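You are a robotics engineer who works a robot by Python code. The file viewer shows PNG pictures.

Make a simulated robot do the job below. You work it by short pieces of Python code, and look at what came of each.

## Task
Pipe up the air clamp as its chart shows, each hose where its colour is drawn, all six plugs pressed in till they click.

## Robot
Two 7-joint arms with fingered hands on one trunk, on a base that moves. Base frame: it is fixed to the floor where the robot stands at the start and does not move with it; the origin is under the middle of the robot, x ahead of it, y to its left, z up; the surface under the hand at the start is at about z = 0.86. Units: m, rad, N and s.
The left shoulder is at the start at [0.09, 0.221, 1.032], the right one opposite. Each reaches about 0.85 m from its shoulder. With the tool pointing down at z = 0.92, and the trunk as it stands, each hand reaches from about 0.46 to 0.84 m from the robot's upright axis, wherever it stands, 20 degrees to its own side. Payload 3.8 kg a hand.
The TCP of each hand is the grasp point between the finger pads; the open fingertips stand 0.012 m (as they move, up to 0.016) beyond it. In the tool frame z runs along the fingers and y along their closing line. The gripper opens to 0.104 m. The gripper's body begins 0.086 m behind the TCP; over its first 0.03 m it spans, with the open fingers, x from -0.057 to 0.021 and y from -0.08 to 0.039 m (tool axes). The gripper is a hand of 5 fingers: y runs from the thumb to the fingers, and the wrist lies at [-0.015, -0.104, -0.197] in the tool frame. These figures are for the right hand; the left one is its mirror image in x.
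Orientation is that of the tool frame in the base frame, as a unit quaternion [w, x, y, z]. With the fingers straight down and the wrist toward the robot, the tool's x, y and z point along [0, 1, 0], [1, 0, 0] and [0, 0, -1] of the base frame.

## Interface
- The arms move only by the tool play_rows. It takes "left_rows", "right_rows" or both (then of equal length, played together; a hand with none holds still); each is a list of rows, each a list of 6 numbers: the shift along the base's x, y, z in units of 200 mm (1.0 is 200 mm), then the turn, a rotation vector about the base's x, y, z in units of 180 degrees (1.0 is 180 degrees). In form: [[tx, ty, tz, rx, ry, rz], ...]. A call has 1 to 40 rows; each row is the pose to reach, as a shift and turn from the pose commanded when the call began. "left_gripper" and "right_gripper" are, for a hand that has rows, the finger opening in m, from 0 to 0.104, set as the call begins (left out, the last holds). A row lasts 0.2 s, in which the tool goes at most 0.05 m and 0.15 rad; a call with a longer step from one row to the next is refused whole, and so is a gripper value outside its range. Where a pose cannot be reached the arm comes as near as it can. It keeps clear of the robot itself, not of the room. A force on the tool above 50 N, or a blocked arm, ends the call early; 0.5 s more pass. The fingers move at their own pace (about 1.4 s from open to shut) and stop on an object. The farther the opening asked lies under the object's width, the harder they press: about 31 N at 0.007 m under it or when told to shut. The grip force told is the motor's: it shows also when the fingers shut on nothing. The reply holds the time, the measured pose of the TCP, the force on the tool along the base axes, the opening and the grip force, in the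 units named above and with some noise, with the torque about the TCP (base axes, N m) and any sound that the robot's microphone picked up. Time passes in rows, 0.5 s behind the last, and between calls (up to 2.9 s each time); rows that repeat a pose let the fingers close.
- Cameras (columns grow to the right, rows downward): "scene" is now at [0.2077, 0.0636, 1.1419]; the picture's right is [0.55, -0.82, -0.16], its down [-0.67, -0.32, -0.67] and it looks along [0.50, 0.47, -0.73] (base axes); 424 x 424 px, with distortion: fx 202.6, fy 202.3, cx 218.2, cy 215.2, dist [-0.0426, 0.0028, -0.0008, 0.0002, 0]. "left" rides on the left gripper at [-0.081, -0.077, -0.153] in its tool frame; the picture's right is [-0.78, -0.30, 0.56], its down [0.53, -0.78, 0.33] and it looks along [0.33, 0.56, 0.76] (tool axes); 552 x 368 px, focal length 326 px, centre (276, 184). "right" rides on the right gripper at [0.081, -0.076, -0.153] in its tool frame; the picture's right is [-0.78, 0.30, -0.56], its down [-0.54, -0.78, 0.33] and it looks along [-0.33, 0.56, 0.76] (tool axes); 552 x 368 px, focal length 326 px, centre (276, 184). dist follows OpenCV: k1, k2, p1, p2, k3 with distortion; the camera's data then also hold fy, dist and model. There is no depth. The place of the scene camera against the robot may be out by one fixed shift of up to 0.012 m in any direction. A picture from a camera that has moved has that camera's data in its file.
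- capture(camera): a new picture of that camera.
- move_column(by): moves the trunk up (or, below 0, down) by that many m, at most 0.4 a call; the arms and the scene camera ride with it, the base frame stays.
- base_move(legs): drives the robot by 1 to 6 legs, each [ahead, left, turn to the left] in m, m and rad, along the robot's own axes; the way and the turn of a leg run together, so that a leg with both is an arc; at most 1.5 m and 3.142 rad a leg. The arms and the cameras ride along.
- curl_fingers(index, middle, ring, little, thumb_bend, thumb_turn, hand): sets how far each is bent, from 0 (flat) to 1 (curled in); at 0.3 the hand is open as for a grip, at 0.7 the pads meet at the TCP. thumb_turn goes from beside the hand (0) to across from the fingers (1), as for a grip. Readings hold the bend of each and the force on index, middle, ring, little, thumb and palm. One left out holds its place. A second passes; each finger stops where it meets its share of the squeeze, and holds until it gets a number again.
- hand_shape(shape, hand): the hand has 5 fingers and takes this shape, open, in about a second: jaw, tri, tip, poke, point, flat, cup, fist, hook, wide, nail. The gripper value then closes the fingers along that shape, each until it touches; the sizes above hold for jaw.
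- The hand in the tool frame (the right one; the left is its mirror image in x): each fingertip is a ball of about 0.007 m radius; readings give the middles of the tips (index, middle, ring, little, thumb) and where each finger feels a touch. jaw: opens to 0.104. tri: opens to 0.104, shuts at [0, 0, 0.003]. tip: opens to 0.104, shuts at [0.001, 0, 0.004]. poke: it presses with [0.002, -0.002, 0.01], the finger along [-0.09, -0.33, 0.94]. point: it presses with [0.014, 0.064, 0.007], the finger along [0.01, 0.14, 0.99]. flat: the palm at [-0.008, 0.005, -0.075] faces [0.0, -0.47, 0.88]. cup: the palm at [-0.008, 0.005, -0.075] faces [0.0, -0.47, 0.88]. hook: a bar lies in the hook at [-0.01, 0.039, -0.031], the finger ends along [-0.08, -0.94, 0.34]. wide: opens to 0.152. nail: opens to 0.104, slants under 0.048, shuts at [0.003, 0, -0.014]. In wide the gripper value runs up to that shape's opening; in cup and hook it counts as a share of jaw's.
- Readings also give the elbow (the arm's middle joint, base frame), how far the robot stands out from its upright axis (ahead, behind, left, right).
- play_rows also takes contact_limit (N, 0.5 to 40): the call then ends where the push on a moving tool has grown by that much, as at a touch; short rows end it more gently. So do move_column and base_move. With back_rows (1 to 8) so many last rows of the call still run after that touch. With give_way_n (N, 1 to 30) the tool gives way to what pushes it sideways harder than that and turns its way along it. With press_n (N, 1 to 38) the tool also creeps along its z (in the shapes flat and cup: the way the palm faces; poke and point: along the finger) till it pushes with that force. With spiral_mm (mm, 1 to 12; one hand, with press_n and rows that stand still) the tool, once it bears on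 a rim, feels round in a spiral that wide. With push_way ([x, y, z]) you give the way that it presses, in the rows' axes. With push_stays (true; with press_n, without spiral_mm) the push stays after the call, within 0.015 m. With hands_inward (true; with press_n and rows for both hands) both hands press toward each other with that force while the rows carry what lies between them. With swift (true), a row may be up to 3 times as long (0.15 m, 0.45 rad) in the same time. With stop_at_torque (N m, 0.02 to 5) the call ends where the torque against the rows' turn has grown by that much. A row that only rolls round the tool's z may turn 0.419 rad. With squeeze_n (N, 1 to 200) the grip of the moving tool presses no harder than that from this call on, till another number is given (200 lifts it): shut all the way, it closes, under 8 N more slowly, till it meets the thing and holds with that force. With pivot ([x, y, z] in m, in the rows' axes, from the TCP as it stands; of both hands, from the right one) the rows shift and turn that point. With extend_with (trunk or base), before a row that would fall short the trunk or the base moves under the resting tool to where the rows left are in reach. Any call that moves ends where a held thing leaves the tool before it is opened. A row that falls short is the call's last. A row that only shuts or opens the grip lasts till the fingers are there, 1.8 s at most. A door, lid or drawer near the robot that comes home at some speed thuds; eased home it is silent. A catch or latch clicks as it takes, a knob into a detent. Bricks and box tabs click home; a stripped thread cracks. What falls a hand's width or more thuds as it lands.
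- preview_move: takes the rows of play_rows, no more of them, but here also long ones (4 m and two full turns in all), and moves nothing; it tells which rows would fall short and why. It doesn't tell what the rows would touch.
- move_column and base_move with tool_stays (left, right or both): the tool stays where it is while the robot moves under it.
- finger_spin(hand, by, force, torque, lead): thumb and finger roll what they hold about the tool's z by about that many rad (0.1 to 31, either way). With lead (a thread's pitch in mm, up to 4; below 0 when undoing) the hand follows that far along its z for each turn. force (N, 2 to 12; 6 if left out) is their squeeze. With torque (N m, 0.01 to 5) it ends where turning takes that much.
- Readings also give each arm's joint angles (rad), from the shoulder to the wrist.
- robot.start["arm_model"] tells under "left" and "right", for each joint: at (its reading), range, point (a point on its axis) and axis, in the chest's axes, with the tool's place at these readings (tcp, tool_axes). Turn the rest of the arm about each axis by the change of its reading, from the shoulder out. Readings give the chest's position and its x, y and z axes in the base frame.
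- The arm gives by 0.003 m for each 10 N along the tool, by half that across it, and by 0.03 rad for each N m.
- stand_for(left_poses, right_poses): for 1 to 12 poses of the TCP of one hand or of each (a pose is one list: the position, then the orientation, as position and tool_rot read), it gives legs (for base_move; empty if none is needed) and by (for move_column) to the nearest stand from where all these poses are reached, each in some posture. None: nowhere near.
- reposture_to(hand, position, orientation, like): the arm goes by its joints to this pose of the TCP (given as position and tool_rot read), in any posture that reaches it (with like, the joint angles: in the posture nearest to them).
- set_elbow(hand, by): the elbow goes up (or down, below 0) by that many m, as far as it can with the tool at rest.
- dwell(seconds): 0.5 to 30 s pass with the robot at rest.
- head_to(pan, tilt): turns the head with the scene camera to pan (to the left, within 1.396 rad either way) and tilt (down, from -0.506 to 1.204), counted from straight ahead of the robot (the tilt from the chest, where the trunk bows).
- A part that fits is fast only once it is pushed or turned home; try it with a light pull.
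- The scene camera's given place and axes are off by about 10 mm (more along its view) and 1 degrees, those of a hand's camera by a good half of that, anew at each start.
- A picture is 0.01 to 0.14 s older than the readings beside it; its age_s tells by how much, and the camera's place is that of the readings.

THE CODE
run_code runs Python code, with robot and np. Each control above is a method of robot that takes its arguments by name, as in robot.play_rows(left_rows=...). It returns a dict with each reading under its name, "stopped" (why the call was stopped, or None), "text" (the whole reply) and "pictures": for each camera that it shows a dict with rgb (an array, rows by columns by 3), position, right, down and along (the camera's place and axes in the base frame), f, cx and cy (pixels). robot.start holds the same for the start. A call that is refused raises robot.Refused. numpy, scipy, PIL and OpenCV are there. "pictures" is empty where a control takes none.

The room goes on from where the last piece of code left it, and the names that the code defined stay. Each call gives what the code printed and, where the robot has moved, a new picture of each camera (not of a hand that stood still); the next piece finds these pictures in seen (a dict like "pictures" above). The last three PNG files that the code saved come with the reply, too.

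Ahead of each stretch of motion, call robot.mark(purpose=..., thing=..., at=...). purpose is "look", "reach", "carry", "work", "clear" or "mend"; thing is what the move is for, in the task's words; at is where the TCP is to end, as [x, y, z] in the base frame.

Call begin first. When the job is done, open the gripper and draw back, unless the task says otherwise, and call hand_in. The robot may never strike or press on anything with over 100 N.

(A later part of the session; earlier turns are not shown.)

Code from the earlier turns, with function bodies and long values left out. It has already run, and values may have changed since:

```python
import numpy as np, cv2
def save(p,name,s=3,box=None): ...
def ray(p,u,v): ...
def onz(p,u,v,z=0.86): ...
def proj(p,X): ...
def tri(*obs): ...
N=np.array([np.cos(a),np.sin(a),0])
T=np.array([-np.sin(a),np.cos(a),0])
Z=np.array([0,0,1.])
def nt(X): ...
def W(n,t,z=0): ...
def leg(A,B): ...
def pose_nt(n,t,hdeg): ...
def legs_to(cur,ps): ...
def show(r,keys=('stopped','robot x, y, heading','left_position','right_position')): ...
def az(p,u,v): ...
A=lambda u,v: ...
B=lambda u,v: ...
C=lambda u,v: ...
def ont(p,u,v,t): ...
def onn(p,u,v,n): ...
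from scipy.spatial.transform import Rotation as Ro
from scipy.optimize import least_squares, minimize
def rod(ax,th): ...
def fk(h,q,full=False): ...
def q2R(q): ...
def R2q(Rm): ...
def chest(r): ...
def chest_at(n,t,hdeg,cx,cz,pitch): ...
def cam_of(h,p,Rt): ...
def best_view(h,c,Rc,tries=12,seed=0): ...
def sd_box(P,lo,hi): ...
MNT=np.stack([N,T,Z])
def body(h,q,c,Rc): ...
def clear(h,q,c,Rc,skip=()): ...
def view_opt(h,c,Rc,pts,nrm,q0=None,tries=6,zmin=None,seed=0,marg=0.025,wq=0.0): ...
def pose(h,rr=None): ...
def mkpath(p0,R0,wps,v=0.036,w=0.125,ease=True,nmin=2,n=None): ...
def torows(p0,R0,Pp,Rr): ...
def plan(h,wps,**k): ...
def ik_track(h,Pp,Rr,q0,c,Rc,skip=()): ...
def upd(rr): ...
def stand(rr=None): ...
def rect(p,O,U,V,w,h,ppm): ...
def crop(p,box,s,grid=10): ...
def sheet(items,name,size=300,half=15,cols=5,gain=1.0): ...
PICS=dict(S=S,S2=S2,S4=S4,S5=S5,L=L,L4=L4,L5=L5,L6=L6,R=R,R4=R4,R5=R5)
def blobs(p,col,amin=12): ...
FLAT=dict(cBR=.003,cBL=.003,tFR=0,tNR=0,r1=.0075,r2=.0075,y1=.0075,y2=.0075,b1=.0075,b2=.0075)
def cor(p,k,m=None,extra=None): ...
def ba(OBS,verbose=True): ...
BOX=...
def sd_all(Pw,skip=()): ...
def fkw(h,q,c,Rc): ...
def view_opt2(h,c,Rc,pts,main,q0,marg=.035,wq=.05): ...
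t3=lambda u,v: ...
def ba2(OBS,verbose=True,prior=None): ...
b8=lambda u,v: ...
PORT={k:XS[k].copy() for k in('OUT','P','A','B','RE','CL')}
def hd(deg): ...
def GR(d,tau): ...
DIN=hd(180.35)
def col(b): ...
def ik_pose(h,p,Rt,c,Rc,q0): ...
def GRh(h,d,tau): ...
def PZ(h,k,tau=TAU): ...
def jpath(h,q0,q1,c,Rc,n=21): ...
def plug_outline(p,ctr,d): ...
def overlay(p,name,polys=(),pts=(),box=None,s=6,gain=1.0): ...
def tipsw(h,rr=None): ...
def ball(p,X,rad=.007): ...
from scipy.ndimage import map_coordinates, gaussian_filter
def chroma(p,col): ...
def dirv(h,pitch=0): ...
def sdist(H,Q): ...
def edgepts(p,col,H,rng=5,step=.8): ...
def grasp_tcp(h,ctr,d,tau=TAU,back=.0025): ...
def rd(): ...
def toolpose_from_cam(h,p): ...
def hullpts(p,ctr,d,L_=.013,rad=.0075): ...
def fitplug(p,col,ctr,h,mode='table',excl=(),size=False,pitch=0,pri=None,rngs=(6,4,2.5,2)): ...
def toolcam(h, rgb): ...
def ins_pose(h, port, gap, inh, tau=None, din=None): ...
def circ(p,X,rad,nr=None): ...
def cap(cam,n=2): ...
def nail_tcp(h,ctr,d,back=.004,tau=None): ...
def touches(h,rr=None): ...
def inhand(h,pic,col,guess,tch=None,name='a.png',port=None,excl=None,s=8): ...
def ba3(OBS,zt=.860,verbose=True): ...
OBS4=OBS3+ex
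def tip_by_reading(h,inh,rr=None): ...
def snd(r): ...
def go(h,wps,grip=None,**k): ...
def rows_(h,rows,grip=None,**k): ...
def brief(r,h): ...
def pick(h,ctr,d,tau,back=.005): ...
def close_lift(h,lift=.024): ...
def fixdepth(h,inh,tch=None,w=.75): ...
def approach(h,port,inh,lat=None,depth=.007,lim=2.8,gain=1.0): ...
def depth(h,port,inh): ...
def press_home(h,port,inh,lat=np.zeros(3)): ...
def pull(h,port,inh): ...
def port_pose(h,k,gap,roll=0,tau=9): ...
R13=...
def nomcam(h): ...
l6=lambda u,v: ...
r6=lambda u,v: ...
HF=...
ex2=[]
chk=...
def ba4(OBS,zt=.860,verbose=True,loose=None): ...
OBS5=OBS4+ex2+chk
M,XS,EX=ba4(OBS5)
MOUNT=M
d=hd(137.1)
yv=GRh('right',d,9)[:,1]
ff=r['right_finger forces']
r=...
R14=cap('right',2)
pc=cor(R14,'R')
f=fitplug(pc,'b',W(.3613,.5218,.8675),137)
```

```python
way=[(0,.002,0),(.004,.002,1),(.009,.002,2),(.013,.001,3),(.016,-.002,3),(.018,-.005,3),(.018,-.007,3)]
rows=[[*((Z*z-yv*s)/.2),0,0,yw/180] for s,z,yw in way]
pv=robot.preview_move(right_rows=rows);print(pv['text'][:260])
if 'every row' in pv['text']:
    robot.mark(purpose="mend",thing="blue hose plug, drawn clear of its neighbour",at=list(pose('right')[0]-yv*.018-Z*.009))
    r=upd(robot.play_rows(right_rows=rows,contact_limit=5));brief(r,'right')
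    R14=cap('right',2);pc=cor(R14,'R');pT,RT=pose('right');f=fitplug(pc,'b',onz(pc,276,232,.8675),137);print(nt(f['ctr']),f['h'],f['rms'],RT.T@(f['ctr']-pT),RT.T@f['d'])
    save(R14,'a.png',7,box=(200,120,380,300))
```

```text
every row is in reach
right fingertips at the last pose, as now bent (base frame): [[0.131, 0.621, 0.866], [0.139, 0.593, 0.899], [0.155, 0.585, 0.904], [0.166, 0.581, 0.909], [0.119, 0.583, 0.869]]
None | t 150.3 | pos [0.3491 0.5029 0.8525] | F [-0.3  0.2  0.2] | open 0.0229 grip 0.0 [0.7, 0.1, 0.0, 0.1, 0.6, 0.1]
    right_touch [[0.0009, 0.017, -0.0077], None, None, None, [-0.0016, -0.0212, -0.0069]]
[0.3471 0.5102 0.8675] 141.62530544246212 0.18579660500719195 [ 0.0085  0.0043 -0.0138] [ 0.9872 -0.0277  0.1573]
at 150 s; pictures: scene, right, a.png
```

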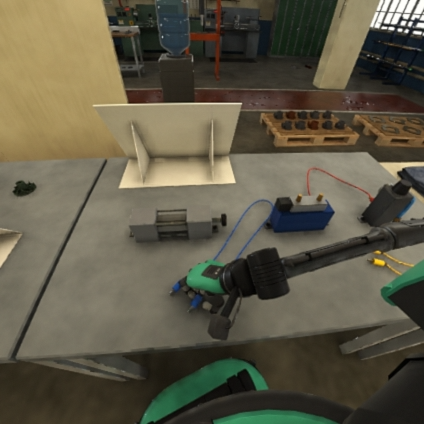

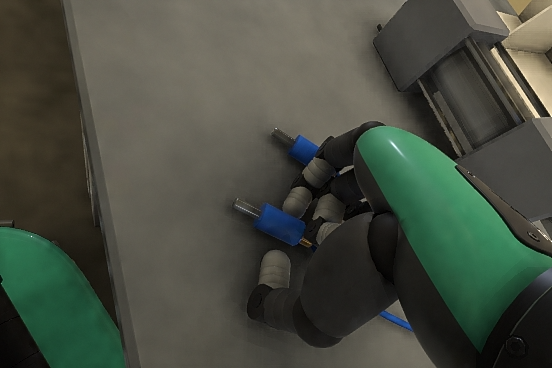

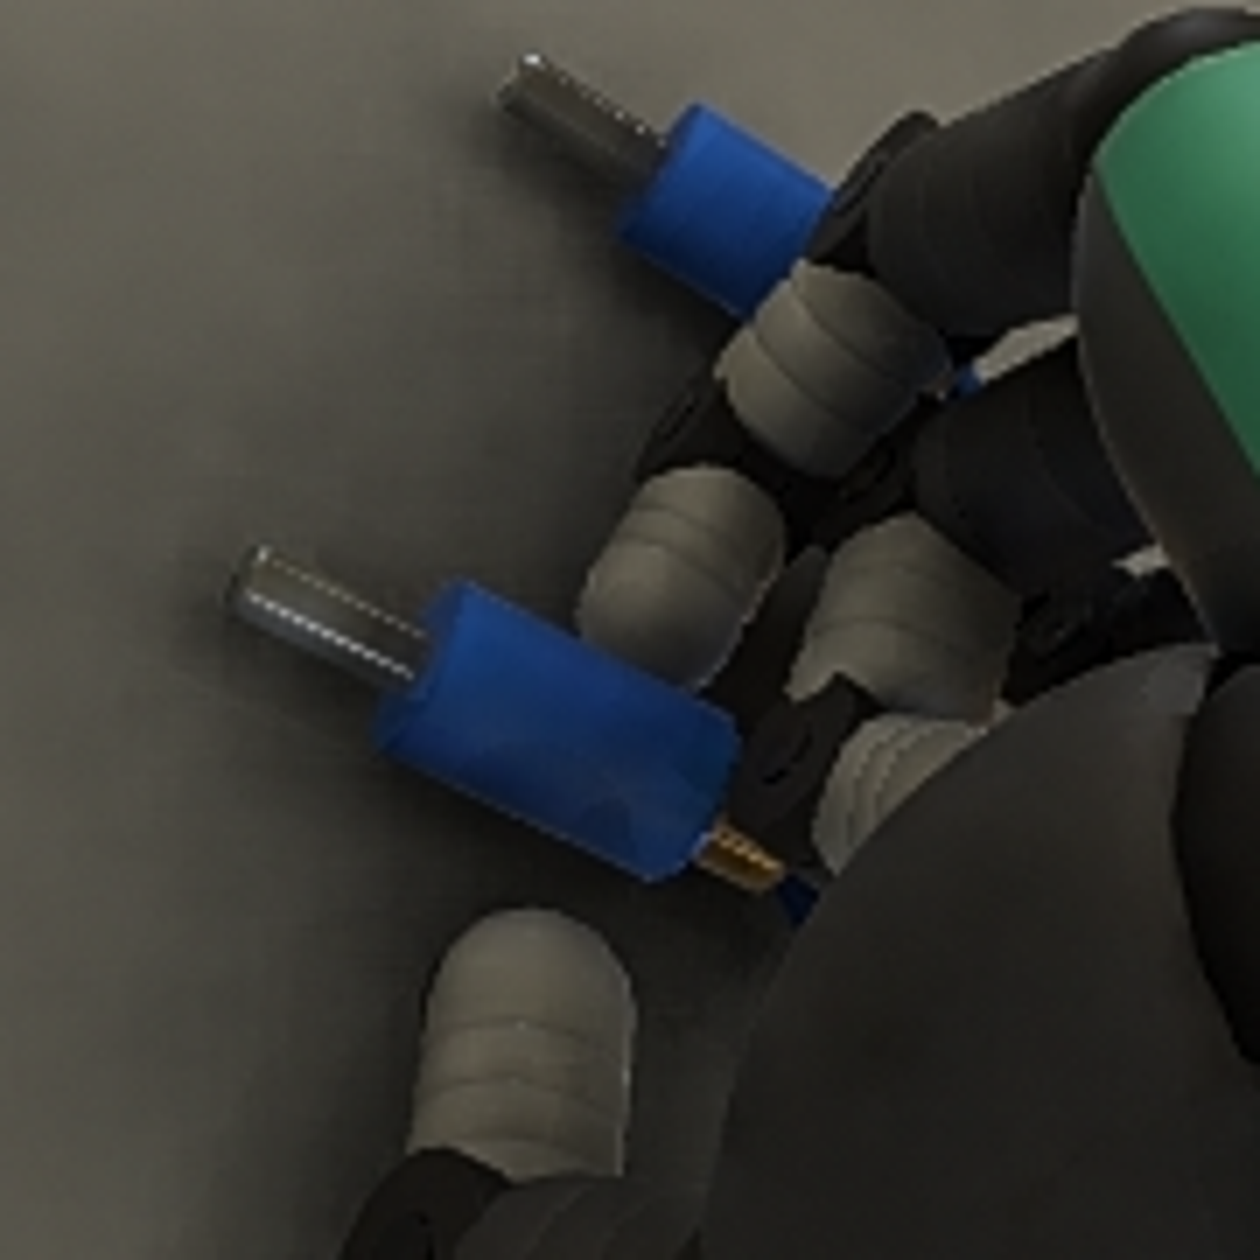

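```python
robot.mark(purpose="reach",thing="blue hose plug",at=list(pose('right')[0]))
r=rows_('right',[np.zeros(3)]*6,grip=0,squeeze_n=5,press_n=3,push_way=[0,0,-1])
R15=cap('right',2);pT,RT=toolpose_from_cam('right',R15)
INH,cw,dw=inhand('right',R15,'b',(np.array([.0085,0,-.0138]),RT.T@f['d']));INH=fixdepth('right',INH);print(INH)
def ins_pose(h,port,gap,inh,tau=9,roll=0):
    R1=GRh(h,DIN,tau);dw=R1@inh[1];ax=np.cross(dw,DIN);R2=Ro.from_rotvec(ax/np.linalg.norm(ax)*np.arcsin(np.linalg.norm(ax))).as_matrix()@R1
    R2=Ro.from_rotvec(DIN*np.radians(roll)).as_matrix()@R2
    return port-DIN*(gap+.027)-R2@inh[0],R2
def Rr2(dg,tau=9,roll=0): return Ro.from_rotvec(hd(dg)*np.radians(roll)).as_matrix()@GRh('right',hd(dg),tau)
p0,R0=pose('right');pi_,Ri=ins_pose('right',PORT['A'],.045,INH,roll=22)
wps=[(p0+.012*Z+.009*N-.002*T,Rr2(146)),(p0+.035*Z+.04*N-.02*T,Rr2(155)),(W(.47,.40,.955),Rr2(170)),(W(.56,.355,.975),Rr2(180)),(W(.665,.335,.965),Rr2(180,roll=8)),(W(.69,.25,.925),Rr2(180,roll=18)),(pi_,Ri)]
rows,Pp,Rr=plan('right',wps,v=.026,w=.09);pv=robot.preview_move(right_rows=rows);print(len(rows),pv['text'][:260])
c,Rc=chest(r);tr=ik_track('right',Pp,Rr,r['right_joint angles'],c,Rc,skip=('table',));print(np.array([o[2] for o in tr]).round(3))
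```

```text
None | t 152.5 | pos [0.3487 0.5031 0.8523] | F [0.2 0.5 2.2] | open 0.0103 grip 5.2 [7.2, 0.0, 0.0, 0.1, 5.2, 0.0]
    right_mean force [0.72, -0.38, 2.92]
    right_touch [[0.0032, 0.008, -0.0118], None, None, None, [0.0038, -0.008, -0.0154]]
plug [0.3438 0.507  0.8665] head 143.2 pitch -0.6 rms 0.13 tool [ 0.0075 -0.0004 -0.0128] [ 0.9843 -0.0548  0.1674]
(array([ 0.0075, -0.0005, -0.0129]), array([ 0.9843, -0.0548,  0.1674]))
25 every row is in reach
right fingertips at the last pose, as now bent (base frame): [[0.529, 0.454, 0.9], [0.546, 0.462, 0.943], [0.563, 0.467, 0.948], [0.574, 0.472, 0.951], [0.538, 0.433, 0.911]]
[ 0.095  0.085  0.07   0.058  0.051  0.042  0.037  0.036  0.032  0.022
  0.021  0.008 -0.003 -0.004  0.023  0.037  0.054  0.054  0.046  0.044
  0.055  0.072  0.069  0.063  0.06 ]
at 153 s; pictures: scene, right, a.png
```

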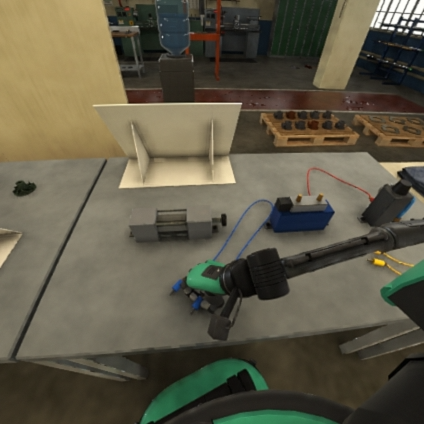

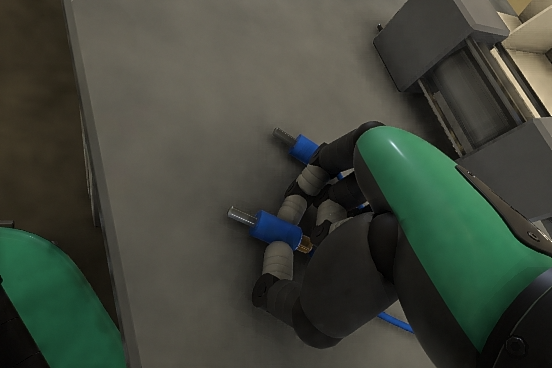

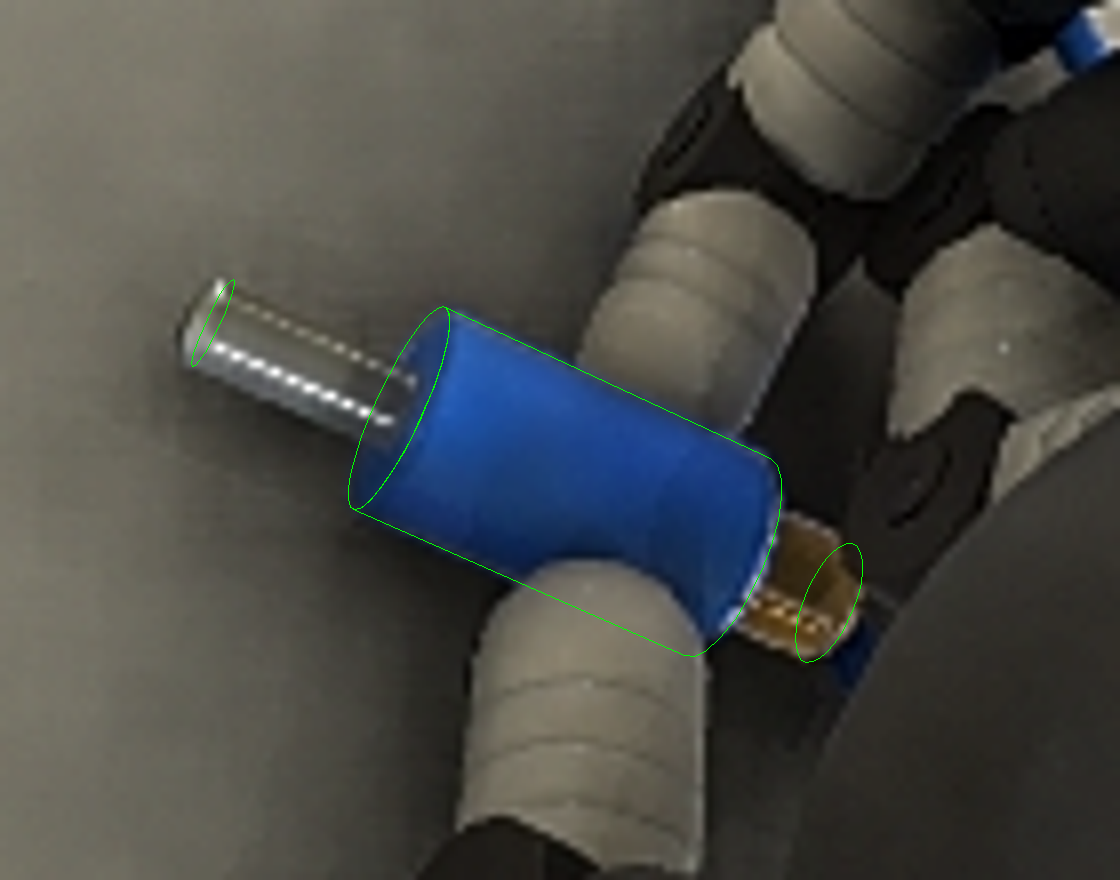

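```python
HS=np.array([[.003,-.013,-.0145,.008],[.001,-.041,-.024,.011],[0,-.042,-.055,.014],[0,-.04,-.09,.02],[.003,.013,-.014,.008],[.005,.037,-.021,.009],[.008,.05,-.045,.011],[.01,.035,-.08,.014],[-.01,.003,-.035,.01],[-.03,0,-.045,.012],[-.03,.03,-.055,.016],[-.038,.035,-.08,.02],[-.017,-.015,-.11,.04],[-.015,-.06,-.15,.04],[-.015,-.104,-.197,.045],[.081,-.076,-.155,.032]])
BOX['vtop']=([.538,.14,.8],[.582,.292,.963]);BOX['sil']=([.55,.16,.8],[.568,.236,.984]);BOX['plugP']=([.587,.1406,.897],[.623,.1556,.912])
wps[3]=(W(.56,.36,.98),Rr2(180))
rows,Pp,Rr=plan('right',wps,v=.026,w=.09);pv=robot.preview_move(right_rows=rows);print(len(rows),pv['text'][:60])
tr=ik_track('right',Pp,Rr,r['right_joint angles'],c,Rc,skip=('table',));cl=np.array([o[2] for o in tr]);print(cl.round(3))
ps,Rs=ins_pose('right',PORT['A'],-.017,INH,roll=22);q,e,mg,_=ik_pose('right',ps,Rs,c,Rc,tr[-1][0]);print('seated',clear('right',q,c,Rc,skip=('table',)).round(3))
if cl.min()>.025 and 'every row' in pv['text']:
    robot.mark(purpose="carry",thing="blue hose plug to valve A",at=list(pi_))
    r=upd(robot.play_rows(right_rows=rows));brief(r,'right');print(nt(pi_),nt(r['right_elbow']))
    R16=cap('right',2)
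    if r.get('right_touch') and r['right_touch'][0]:
        INH2,cw,dw=inhand('right',R16,'b',INH,port=PORT['A'],s=6)
```

```text
25 every row is in reach
right fingertips at the last pose, as 
[0.095 0.085 0.07  0.058 0.053 0.051 0.05  0.052 0.054 0.047 0.048 0.042
 0.038 0.035 0.043 0.059 0.065 0.055 0.046 0.044 0.055 0.072 0.056 0.041
 0.035]
seated [0.003 0.002 0.012 0.022 0.004 0.004 0.003 0.008 0.018 0.037 0.036 0.045
 0.023 0.056 0.101 0.057 0.31  0.208 0.181 0.13  0.1  ]
None | t 157.9 | pos [0.6658 0.1949 0.8907] | F [-0.4 -0.5  0.4] | open 0.0103 grip 4.9 [4.5, 0.1, 0.0, 0.1, 4.4, 0.1]
    right_touch [[0.0033, 0.0056, -0.0145], None, None, None, [0.0027, -0.0097, -0.0154]]
[0.6642 0.1937 0.8913] [0.3892 0.1148 1.1626]
plug [0.6603 0.2012 0.9024] head 178.6 pitch 0.9 rms 0.09 tool [ 0.0067 -0.0002 -0.0113] [ 0.9883 -0.0267  0.1501]
tip-port mm [46.3  3.5 -1.5]
at 158 s; pictures: scene, right, a.png
```

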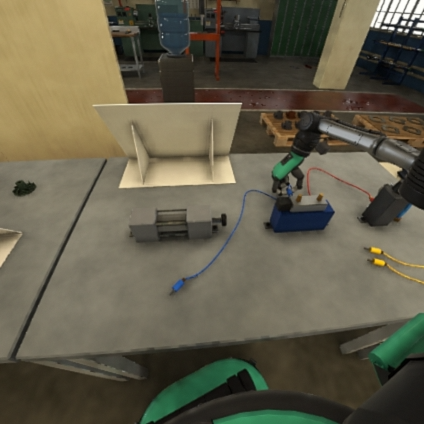

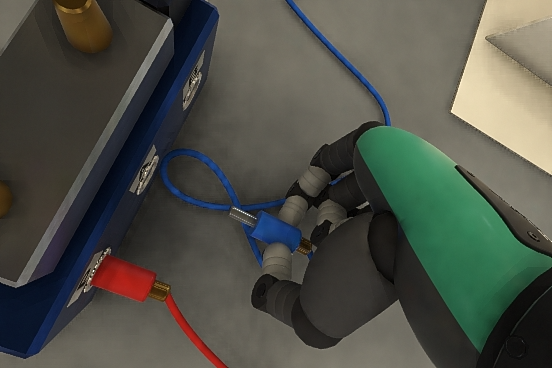

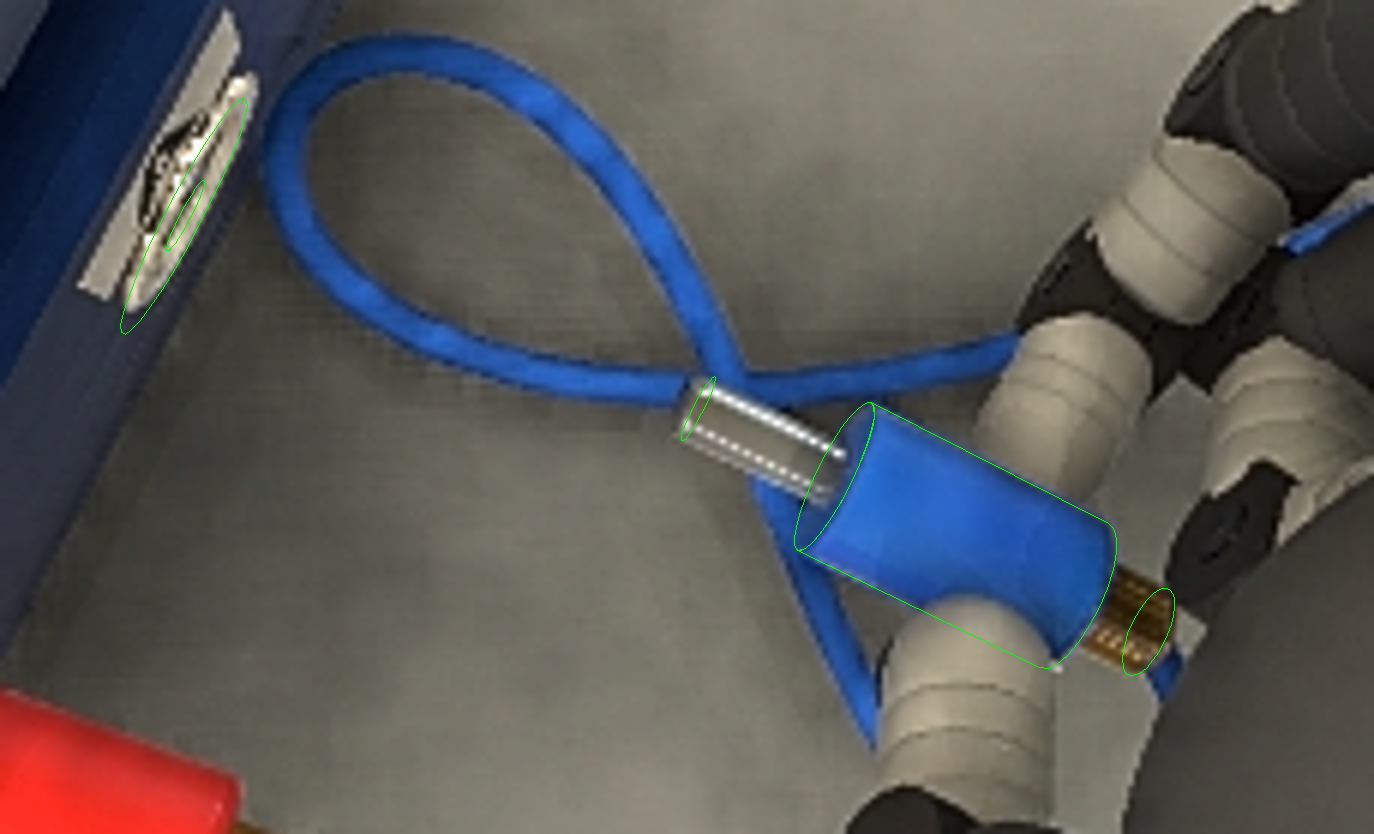

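```python
pc=cor(R16,'R')
overlay(pc,'a.png',[circ(pc,PORT[k]-DIN*.0008,rad) for k in 'PAB' for rad in(.0115,.0033)]+[hullpts(pc,PORT['P']-DIN*.0135,DIN)],box=(60,55,230,315),s=5,gain=1.3)
fP=fitplug(pc,'r',PORT['P']-DIN*.0135,180);print(nt(fP['ctr']),fP['h'],fP['rms'])
print(nt(toolpose_from_cam('right',R16)[0]),nt(r['right_position']),Ro.from_matrix(toolpose_from_cam('right',R16)[1]@pose('right')[1].T).as_rotvec(),nt(pc['position']))
print(fixdepth('right',INH2))
```

```text
[0.6003 0.1506 0.9043] 181.16879664230098 0.13201740007935714
[0.6649 0.1966 0.891 ] [0.6658 0.1949 0.8907] [0.0006 0.0003 0.0022] [0.6098 0.1885 1.0794]
(array([ 0.0078, -0.0015, -0.0136]), array([ 0.9883, -0.0267,  0.1501]))
at 158 s; pictures: a.png
```

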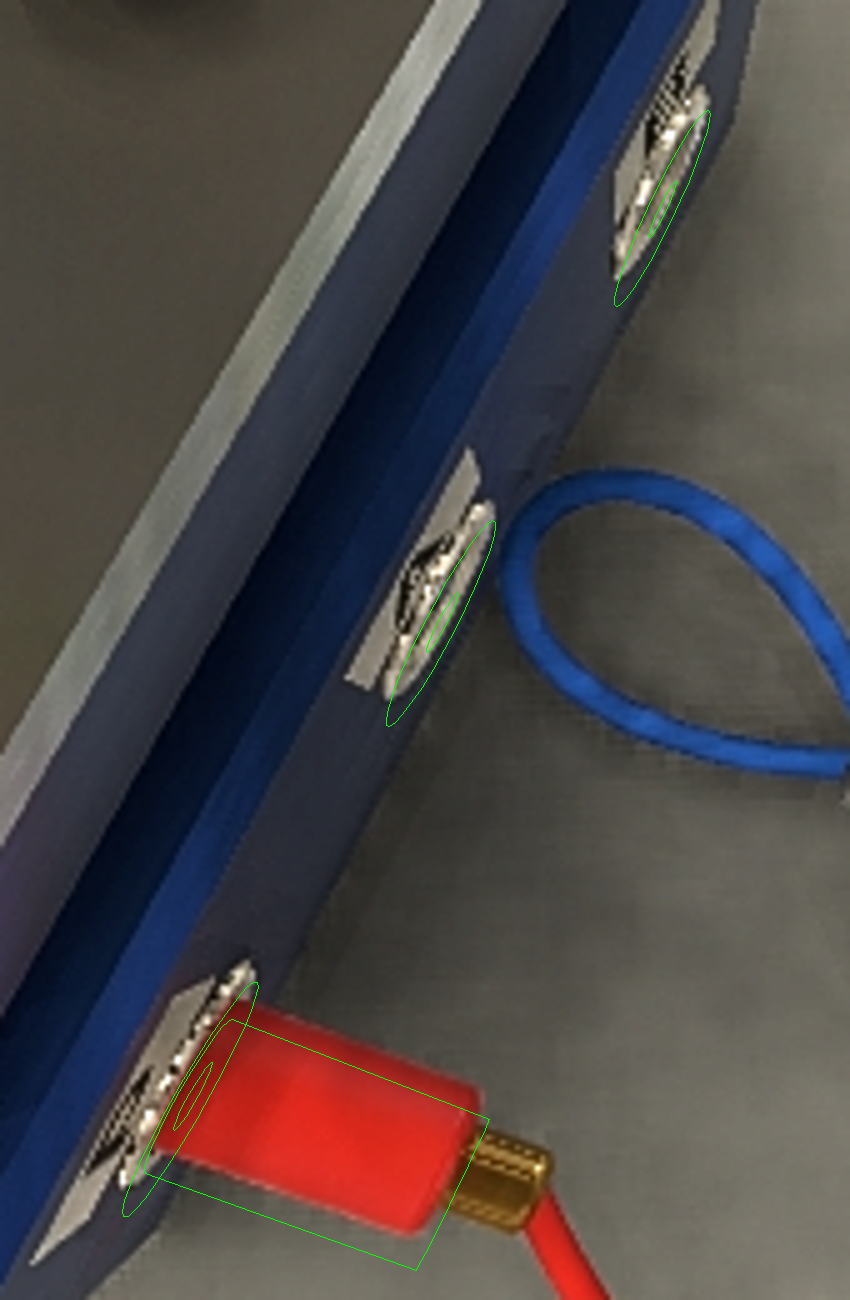

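```python
def angw(p,col,u,v):
    Cm=chroma(p,col);best=None
    for th in np.radians(np.arange(0,180,5)):
        nr=np.array([np.cos(th),np.sin(th)]);tg=np.array([-nr[1],nr[0]]);ts=np.arange(-9,9.01,.1)
        pr=np.mean([map_coordinates(Cm,(np.array([u,v])+s*tg+np.outer(ts,nr)).T[::-1],order=1) for s in(-1.5,0,1.5)],0)
        lv=(pr.max()+np.percentile(pr,10))/2;i=np.where(pr>lv)[0];w=ts[i[-1]]-ts[i[0]]
        if best is None or w<best[0]:best=(w,np.array([u,v])+nr*ts[i[0]],np.array([u,v])+nr*ts[i[-1]])
    d1=ray(p,*best[1])[1];d2=ray(p,*best[2])[1];return np.arccos(d1@d2)
for nm,col,(u,v) in [('far strand','b',(330,45)),('far strand2','b',(372,90)),('strand','b',(262,207)),('loop low','b',(195,201)),('apex','b',(163,170)),('loop top','b',(190,153)),('loop up','b',(222,176)),('rise','b',(254,243)),('red','r',(178,316))]:
    w=angw(pc,col,u,v);o,d=ray(pc,u,v);print(nm,'diam if on table',round(w*(o[2]-.862)/-d[2]*1000,2),'z if 4mm',round(o[2]+d[2]*.004/w,3))
print(nt(tip_by_reading('right',fixdepth('right',INH2))-PORT['A'])*1000)
```

```text
far strand diam if on table 3.46 z if 4mm 0.828
far strand2 diam if on table 3.5 z if 4mm 0.831
strand diam if on table 4.51 z if 4mm 0.887
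loop low diam if on table 3.45 z if 4mm 0.827
apex diam if on table 3.97 z if 4mm 0.86
loop top diam if on table 4.04 z if 4mm 0.864
loop up diam if on table 4.04 z if 4mm 0.864
rise diam if on table 1.28 z if 4mm 0.398
red diam if on table 3.6 z if 4mm 0.838
[46.3926  1.7217  0.9206]
at 158 s; pictures: none, as the robot has not moved
```

```python
INH=fixdepth('right',INH2)
def approach2(h,port,inh,stop=.007,depth_=.007,lim=3.0):
    e=port-tip_by_reading(h,inh);gap=e@DIN;lat=e-gap*DIN
    n=max(3,int(np.ceil((gap-stop)/.011)));w=np.ones(n+1);w[-1]=.35;u=np.cumsum(w)/w.sum()
    rr=rows_(h,[lat*min(1,2*x)*.8+DIN*(gap-stop)*x for x in u],contact_limit=None) if False else rows_(h,[lat*min(1,2*x)*.8+DIN*(gap-stop)*x for x in u])
    e=port-tip_by_reading(h,inh);gap=e@DIN;lat=e-gap*DIN;print('gap',gap,'lat',nt(lat)*1000)
    steps=[.001,.003]+list(np.arange(.005,gap+depth_+1e-4,.0015))
    rr=rows_(h,[lat*.7+DIN*s for s in steps],contact_limit=lim);print('tip-port',nt(tip_by_reading(h,inh)-port)*1000);return rr
pA=PORT['A']+.0007*T
robot.mark(purpose="work",thing="blue hose plug into valve A",at=list(pose('right')[0]+DIN*.06))
r=approach2('right',pA,INH)
R17=cap('right',2);INH2,cw,dw=inhand('right',R17,'b',INH,port=pA,s=7)
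```

```text
None | t 159.3 | pos [0.6264 0.1955 0.8897] | F [0.5 0.7 0.4] | open 0.0111 grip 5.2 [4.5, 0.0, 0.0, 0.0, 4.5, 0.0]
    right_touch [[0.0042, 0.0061, -0.0138], None, None, None, [0.0034, -0.0087, -0.0147]]
gap 0.006986421271812468 lat [ 0.0094 -1.5448  0.1311]
stopped in row 9 (right hand): the force on the tool changed by as much as was asked; the commanded pose now lies on the row's line, as far along as the tool got | t 161.8 | pos [0.6151 0.1922 0.8904] | F [2.  0.8 0.2] | open 0.0111 grip 5.3 [4.4, 0.0, 0.1, 0.0, 4.5, 0.1]
    right_touch [[0.0028, 0.0076, -0.0146], None, None, None, [0.0029, -0.0085, -0.0163]]
tip-port [-4.2566 -1.5962  0.6206]
plug [0.6091 0.1986 0.9027] head 179.3 pitch 4.2 rms 0.1 tool [ 0.007  -0.0001 -0.0126] [ 0.993 -0.06   0.101]
tip-port mm [-4.8 -0.   0.4]
at 162 s; pictures: scene, right, a.png
```

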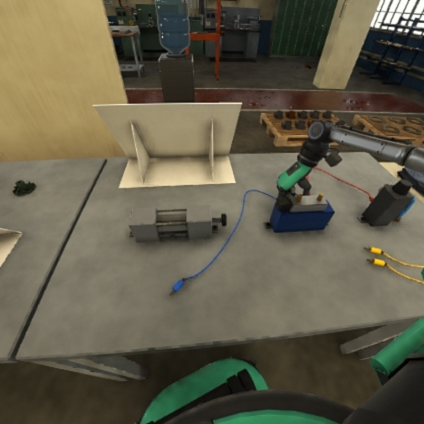

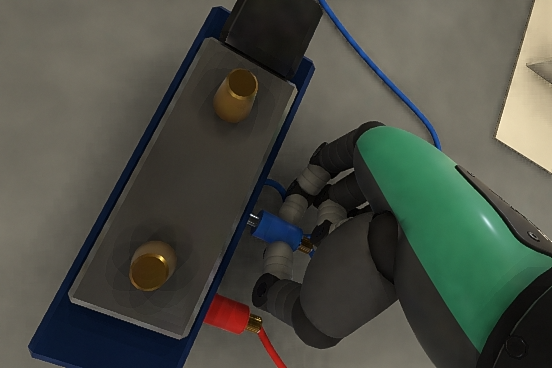

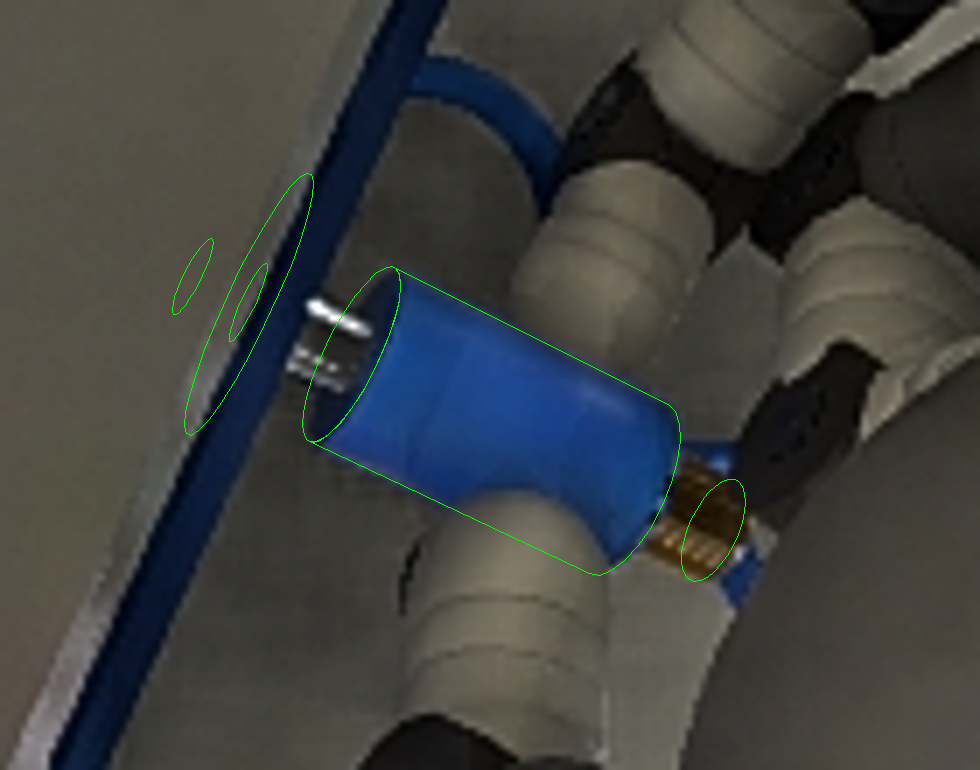

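```python
r,ok=press_home('right',pA,INH,lat=.0005*Z)
if ok: r=pull('right',pA,INH)
```

```text
None | t 163.2 | pos [0.6076 0.1922 0.8894] | F [5.4 1.1 0. ] | open 0.0088 grip 15.3 [13.8, 0.0, 0.1, 0.0, 13.1, 0.0]
    right_touch [[0.0032, 0.0064, -0.0139], None, None, None, [0.0024, -0.0083, -0.0162]]
depth 4.266306712781611 11.796723861997986
None | t 165.2 | pos [0.6047 0.1944 0.8899] | F [14.7  1.4 -0.2] | open 0.008 grip 24.4 [21.2, 0.1, 0.0, 0.0, 20.5, 0.1]
    right_mean force [10.07, 5.56, -0.07]
    right_touch [[0.0032, 0.0069, -0.0142], None, None, None, [0.0006, -0.0078, -0.0157]]
depth 14.651480998561423 [-0.08, 0.17, -0.2]
at 165 s; pictures: scene, right
```

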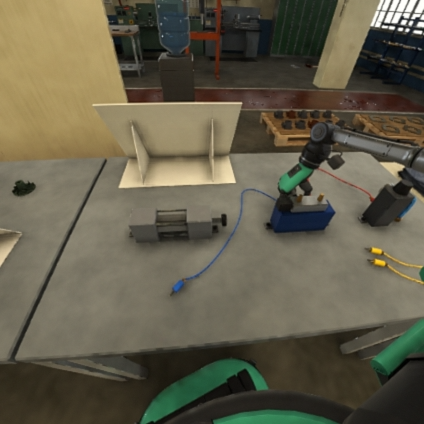

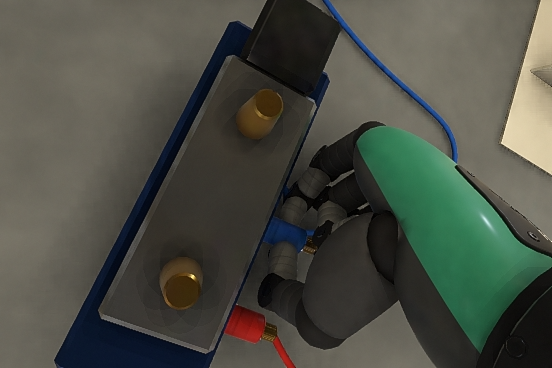

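```python
r=rows_('right',[np.zeros(3)]*7,press_n=21,push_way=list(DIN));print('depth',depth('right',pA,INH),r['right_torque'])
if 'heard' in r: r=pull('right',pA,INH)
```

```text
None | t 166.9 | pos [0.601  0.1942 0.8908] | F [19.3  1.   0.2] | open 0.0079 grip 23.9 [21.1, 0.2, 0.1, 0.0, 20.6, 0.0]
    right_mean force [14.44, 7.25, -0.14]
    right_touch [[0.003, 0.0073, -0.0144], None, None, None, [-0.0002, -0.0074, -0.0159]]
    heard snap
depth 18.466875321670646 [-0.09, 0.19, -0.21]
None | t 168.3 | pos [0.6041 0.1927 0.8903] | F [-9.1  0.1  2.1] | open 0.0077 grip 24.7 [23.2, 0.1, 0.0, 0.0, 23.6, 0.0]
    right_mean force [-7.36, -1.66, 1.13]
    right_touch [[0.0025, 0.0058, -0.0141], None, None, None, [0.0024, -0.0087, -0.0169]]
pull depth 15.350972078702027 mean F [-7.4235  1.3477  1.13  ]
at 168 s; pictures: scene, left
```

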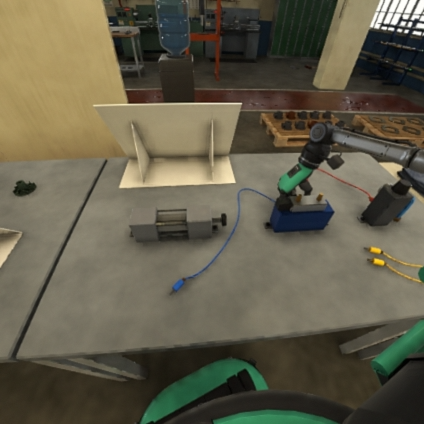

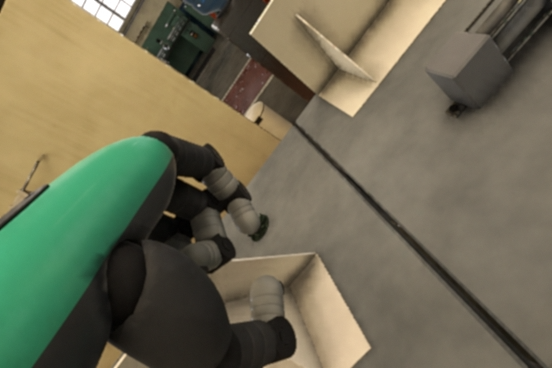

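```python
Sc=cor(cap('scene',2),'S');f=fitplug(Sc,'b',XS['b1'],137,rngs=(3,2,1.5));print(nt(f['ctr']),f['h'],f['rms'])
cb=f['ctr'];db=f['d']
def release(h,what):
    p0,R0=pose(h);robot.mark(purpose="clear",thing=what,at=list(p0+.015*N+.04*Z))
    return rows_(h,[DIN*.001]*3,grip=.023)
r=release('right',"blue hose plug in A")
p0,R0=pose('right');pg,Rg=nail_tcp('right',cb,hd(137),tau=9,back=.005)
wps=[(p0+.008*N-.028*R0[:,2],R0),(W(.62,.26,.985),Rr2(178,roll=10)),(W(.53,.40,.985),Rr2(165)),(W(.43,.52,.925),Rr2(143)),(pg+.024*Z,Rg)]
rows,Pp,Rr=plan('right',wps,v=.034,w=.1);pv=robot.preview_move(right_rows=rows);print(len(rows),pv['text'][:200])
c,Rc=chest(r);tr=ik_track('right',Pp,Rr,r['right_joint angles'],c,Rc,skip=('table',));cl=np.array([o[2] for o in tr]);print(cl.round(3))
if cl[4:].min()>.022 and 'every row' in pv['text']:
    robot.mark(purpose="reach",thing="second blue hose plug",at=list(pg))
    r=upd(robot.play_rows(right_rows=rows));brief(r,'right')
    R18=cap('right',2);pc=cor(R18,'R');f=fitplug(pc,'b',cb,137,excl=[np.array([276,264,17])]);print(nt(f['ctr']),f['h'],f['rms'],nt(toolpose_from_cam('right',R18)[0]))
    overlay(pc,'a.png',[hullpts(pc,f['ctr'],f['d'])],box=(190,170,340,300),s=7,gain=1.3)
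```

```text
[0.3891 0.5522 0.8672] 138.45262266788032 0.10968490608509891
None | t 171.3 | pos [0.6065 0.1937 0.8916] | F [ 0.7  0.  -0.3] | open 0.0241 grip 0.1 [0.0, 0.1, 0.1, 0.1, 0.1, 0.0]
    right_mean force [-0.48, -0.45, -0.05]
18 every row is in reach
right fingertips at the last pose, as now bent (base frame): [[0.154, 0.676, 0.89], [0.16, 0.65, 0.922], [0.176, 0.64, 0.927], [0.188, 0.635, 0.931], [0.141, 0.64, 0.891]]
[0.015 0.023 0.034 0.042 0.04  0.034 0.038 0.044 0.057 0.056 0.053 0.053
 0.052 0.046 0.047 0.049 0.052 0.056]
None | t 175.4 | pos [0.3927 0.5477 0.876 ] | F [-0.6 -0.2  0.3] | open 0.0239 grip 0.0 [0.0, 0.0, 0.0, 0.0, 0.0, 0.0]
[0.3887 0.5508 0.8672] 137.1901566844766 0.16372210441846446 [0.3915 0.5471 0.8759]
at 175 s; pictures: scene, right, a.png
```

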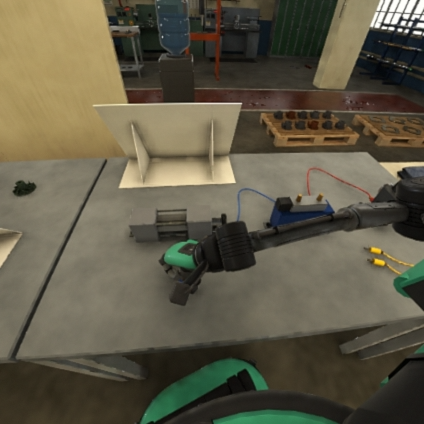

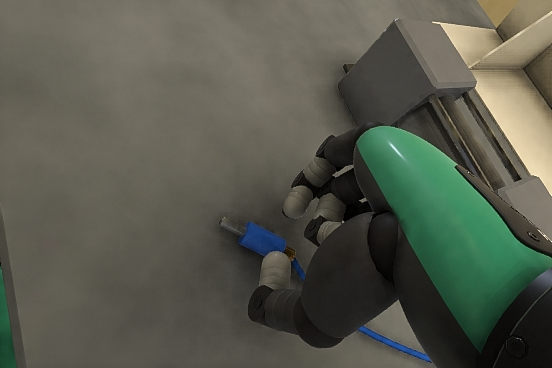

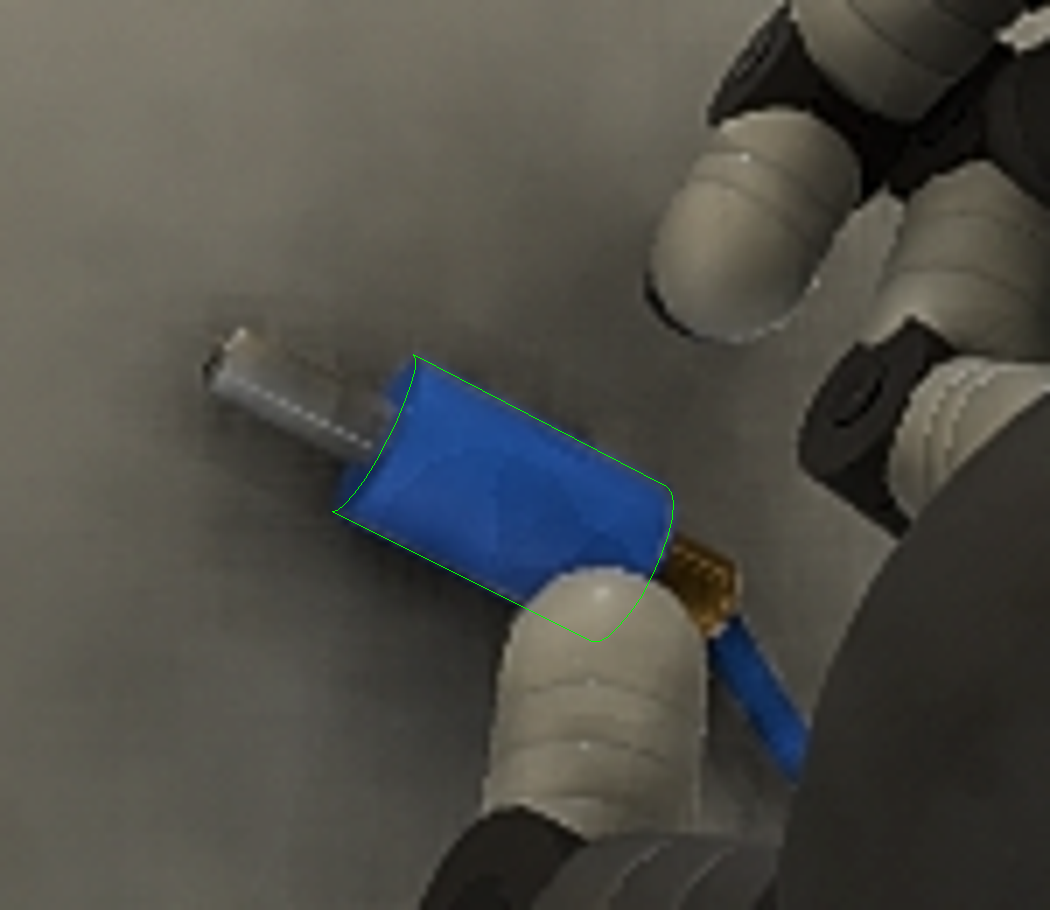

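```python
def pick(h,ctr,d,tau,back=.005):
    pg,Rg=nail_tcp(h,ctr,d,tau=tau,back=back);pg[2]=.8555
    go(h,[(pg,Rg)],v=.008,w=.06,contact_limit=5)
    p0,R0=pose(h);e=pg-p0;e[2]=-.002
    return rows_(h,[e*[.5,.5,1]]*4,press_n=3,push_way=[0,0,-1])
def close_(h,col,d):
    rr=rows_(h,[np.zeros(3)]*6,grip=0,squeeze_n=5,press_n=3,push_way=[0,0,-1])
    pic=cap(h,2);pT,RT=toolpose_from_cam(h,pic)
    inh,cw,dw=inhand(h,pic,col,(np.array([.007,0,-.0135]),RT.T@d));return rr,fixdepth(h,inh)
r=pick('right',f['ctr']+.0005*N,f['d'],9)
ff=r['right_finger forces']
if ff[0]+ff[4]>1.2 and r['right_position'][2]<.8545:
    r,INH=close_('right','b',f['d'])
    p0,R0=pose('right');pi_,Ri=ins_pose('right',PORT['CL'],.036,INH)
    wps=[(p0+.014*Z+.002*N-.002*T,Rr2(139)),(p0+.04*Z+.025*N-.04*T,Rr2(150)),(W(.475,.395,.96),Rr2(170)),(W(.56,.36,.98),Rr2(180)),(W(.655,.385,.965),Rr2(180)),(W(.668,.50,.925),Rr2(180)),(W(.658,.60,.897),Rr2(180)),(pi_,Ri)]
    rows,Pp,Rr=plan('right',wps,v=.028,w=.09);pv=robot.preview_move(right_rows=rows);print(len(rows),pv['text'][:260])
    c,Rc=chest(r);tr=ik_track('right',Pp,Rr,r['right_joint angles'],c,Rc,skip=('table',));cl=np.array([o[2] for o in tr]);print(cl.round(3),tr[-1][0])
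```

```text
None | t 176.8 | pos [0.3923 0.5477 0.8555] | F [ 0.2 -0.5 -0.3] | open 0.0239 grip 0.0 [0.1, 0.0, 0.0, 0.1, 0.1, 0.0]
None | t 177.7 | pos [0.3932 0.5488 0.8533] | F [0.6 0.5 3.6] | open 0.0227 grip 0.1 [2.7, 0.0, 0.1, 0.0, 0.9, 0.0]
    right_mean force [0.65, -0.46, 3.76]
    right_touch [[0.0013, 0.0182, -0.0063], None, None, None, [-0.0021, -0.0218, -0.0078]]
None | t 179.4 | pos [0.3925 0.5477 0.8521] | F [ 0.7 -2.4  3.8] | open 0.0105 grip 4.9 [7.7, 0.1, 0.1, 0.1, 6.6, 0.0]
    right_mean force [0.28, -0.03, 3.11]
    right_touch [[0.0029, 0.0078, -0.0115], None, None, None, [0.0019, -0.0078, -0.0141]]
plug [0.3895 0.5506 0.8658] head 138.8 pitch -1.0 rms 0.1 tool [ 0.0063 -0.0001 -0.0125] [ 0.9845 -0.0293  0.1726]
27 every row is in reach
right fingertips at the last pose, as now bent (base frame): [[0.343, 0.854, 0.905], [0.366, 0.848, 0.944], [0.384, 0.851, 0.948], [0.395, 0.855, 0.952], [0.353, 0.831, 0.907]]
[0.052 0.046 0.038 0.038 0.04  0.044 0.05  0.055 0.053 0.048 0.043 0.039
 0.035 0.045 0.062 0.059 0.054 0.046 0.044 0.041 0.039 0.041 0.04  0.048
 0.05  0.047 0.046] [ 1.3705  0.2169 -1.3211  0.5903  1.8933 -1.1693 -0.9606]
at 179 s; pictures: scene, right, a.png
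```

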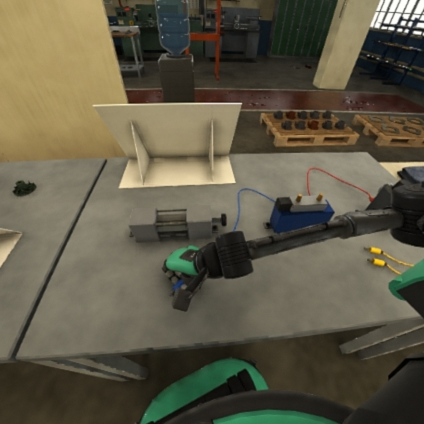

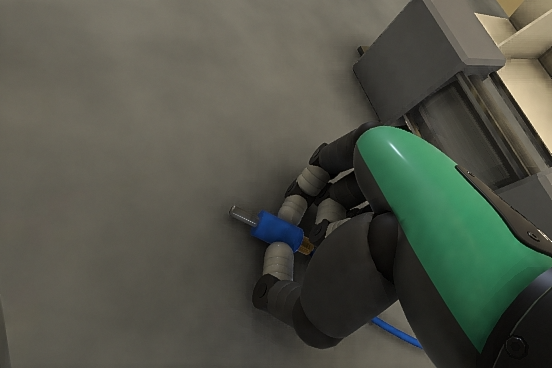

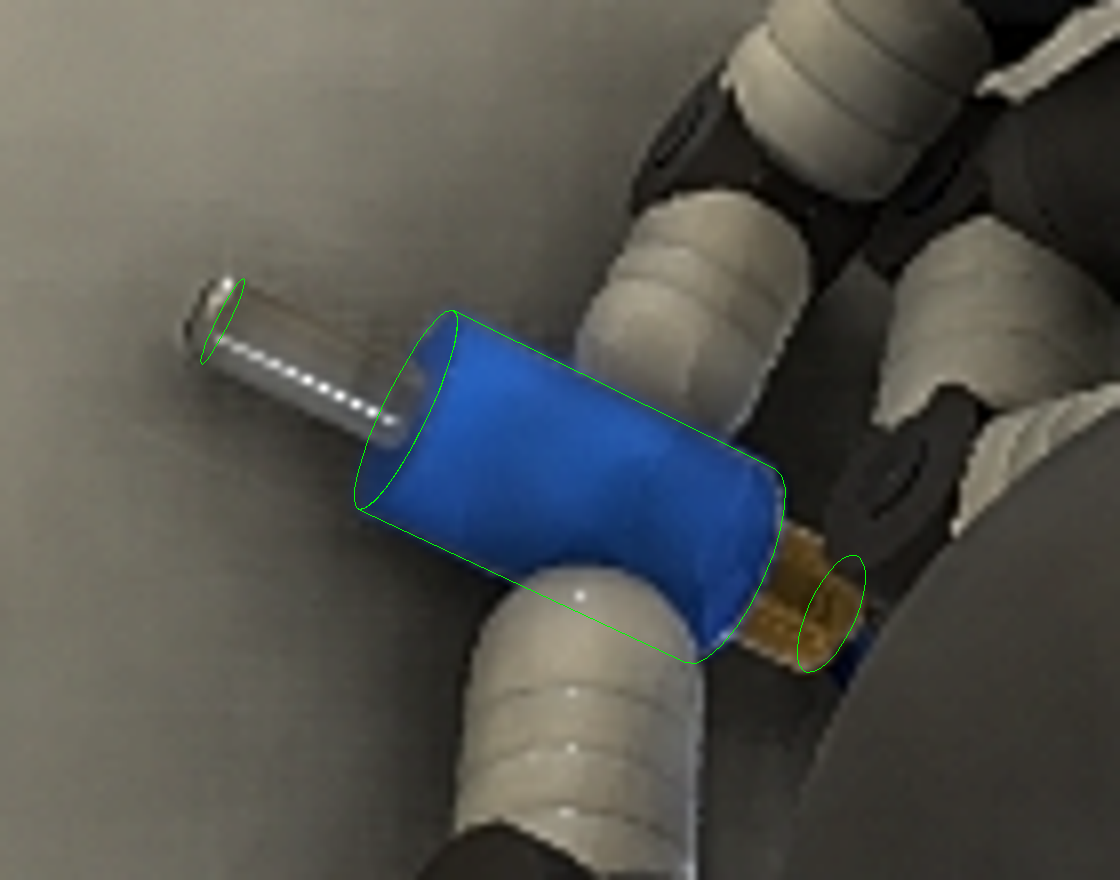

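```python
print(len(rows), pi_, nt(pi_))
robot.mark(purpose="carry",thing="blue hose plug to cylinder CLAMP",at=[float(x) for x in pi_])
r=upd(robot.play_rows(right_rows=rows)); brief(r,'right')
pic=cap('right',2)
INH2,cw,dw=inhand('right',pic,'b',INH,port=PORT['CL'],s=6)
print(INH,INH2,cw,dw)
import inspect
```

```text
27 [0.3486 0.8442 0.8912] [0.6507 0.6409 0.8912]
None | t 185.2 | pos [0.649  0.6417 0.8912] | F [-0.   0.4 -0.4] | open 0.0099 grip 2.9 [3.7, 0.0, 0.0, 0.1, 3.8, 0.0]
    right_touch [[0.0027, 0.0057, -0.0132], None, None, None, [0.003, -0.0078, -0.0145]]
plug [0.6438 0.6418 0.9048] head 179.3 pitch 2.5 rms 0.14 tool [ 0.0071 -0.001  -0.0129] [ 0.9916 -0.0097  0.1285]
tip-port mm [33.   1.5  1.6]
(array([ 0.0061,  0.0001, -0.0122]), array([ 0.9845, -0.0293,  0.1726])) (array([ 0.0071, -0.001 , -0.0129]), array([ 0.9916, -0.0097,  0.1285])) [0.3418 0.8424 0.9048] [-0.9243 -0.3793  0.043 ]
at 185 s; pictures: scene, right, a.png
```

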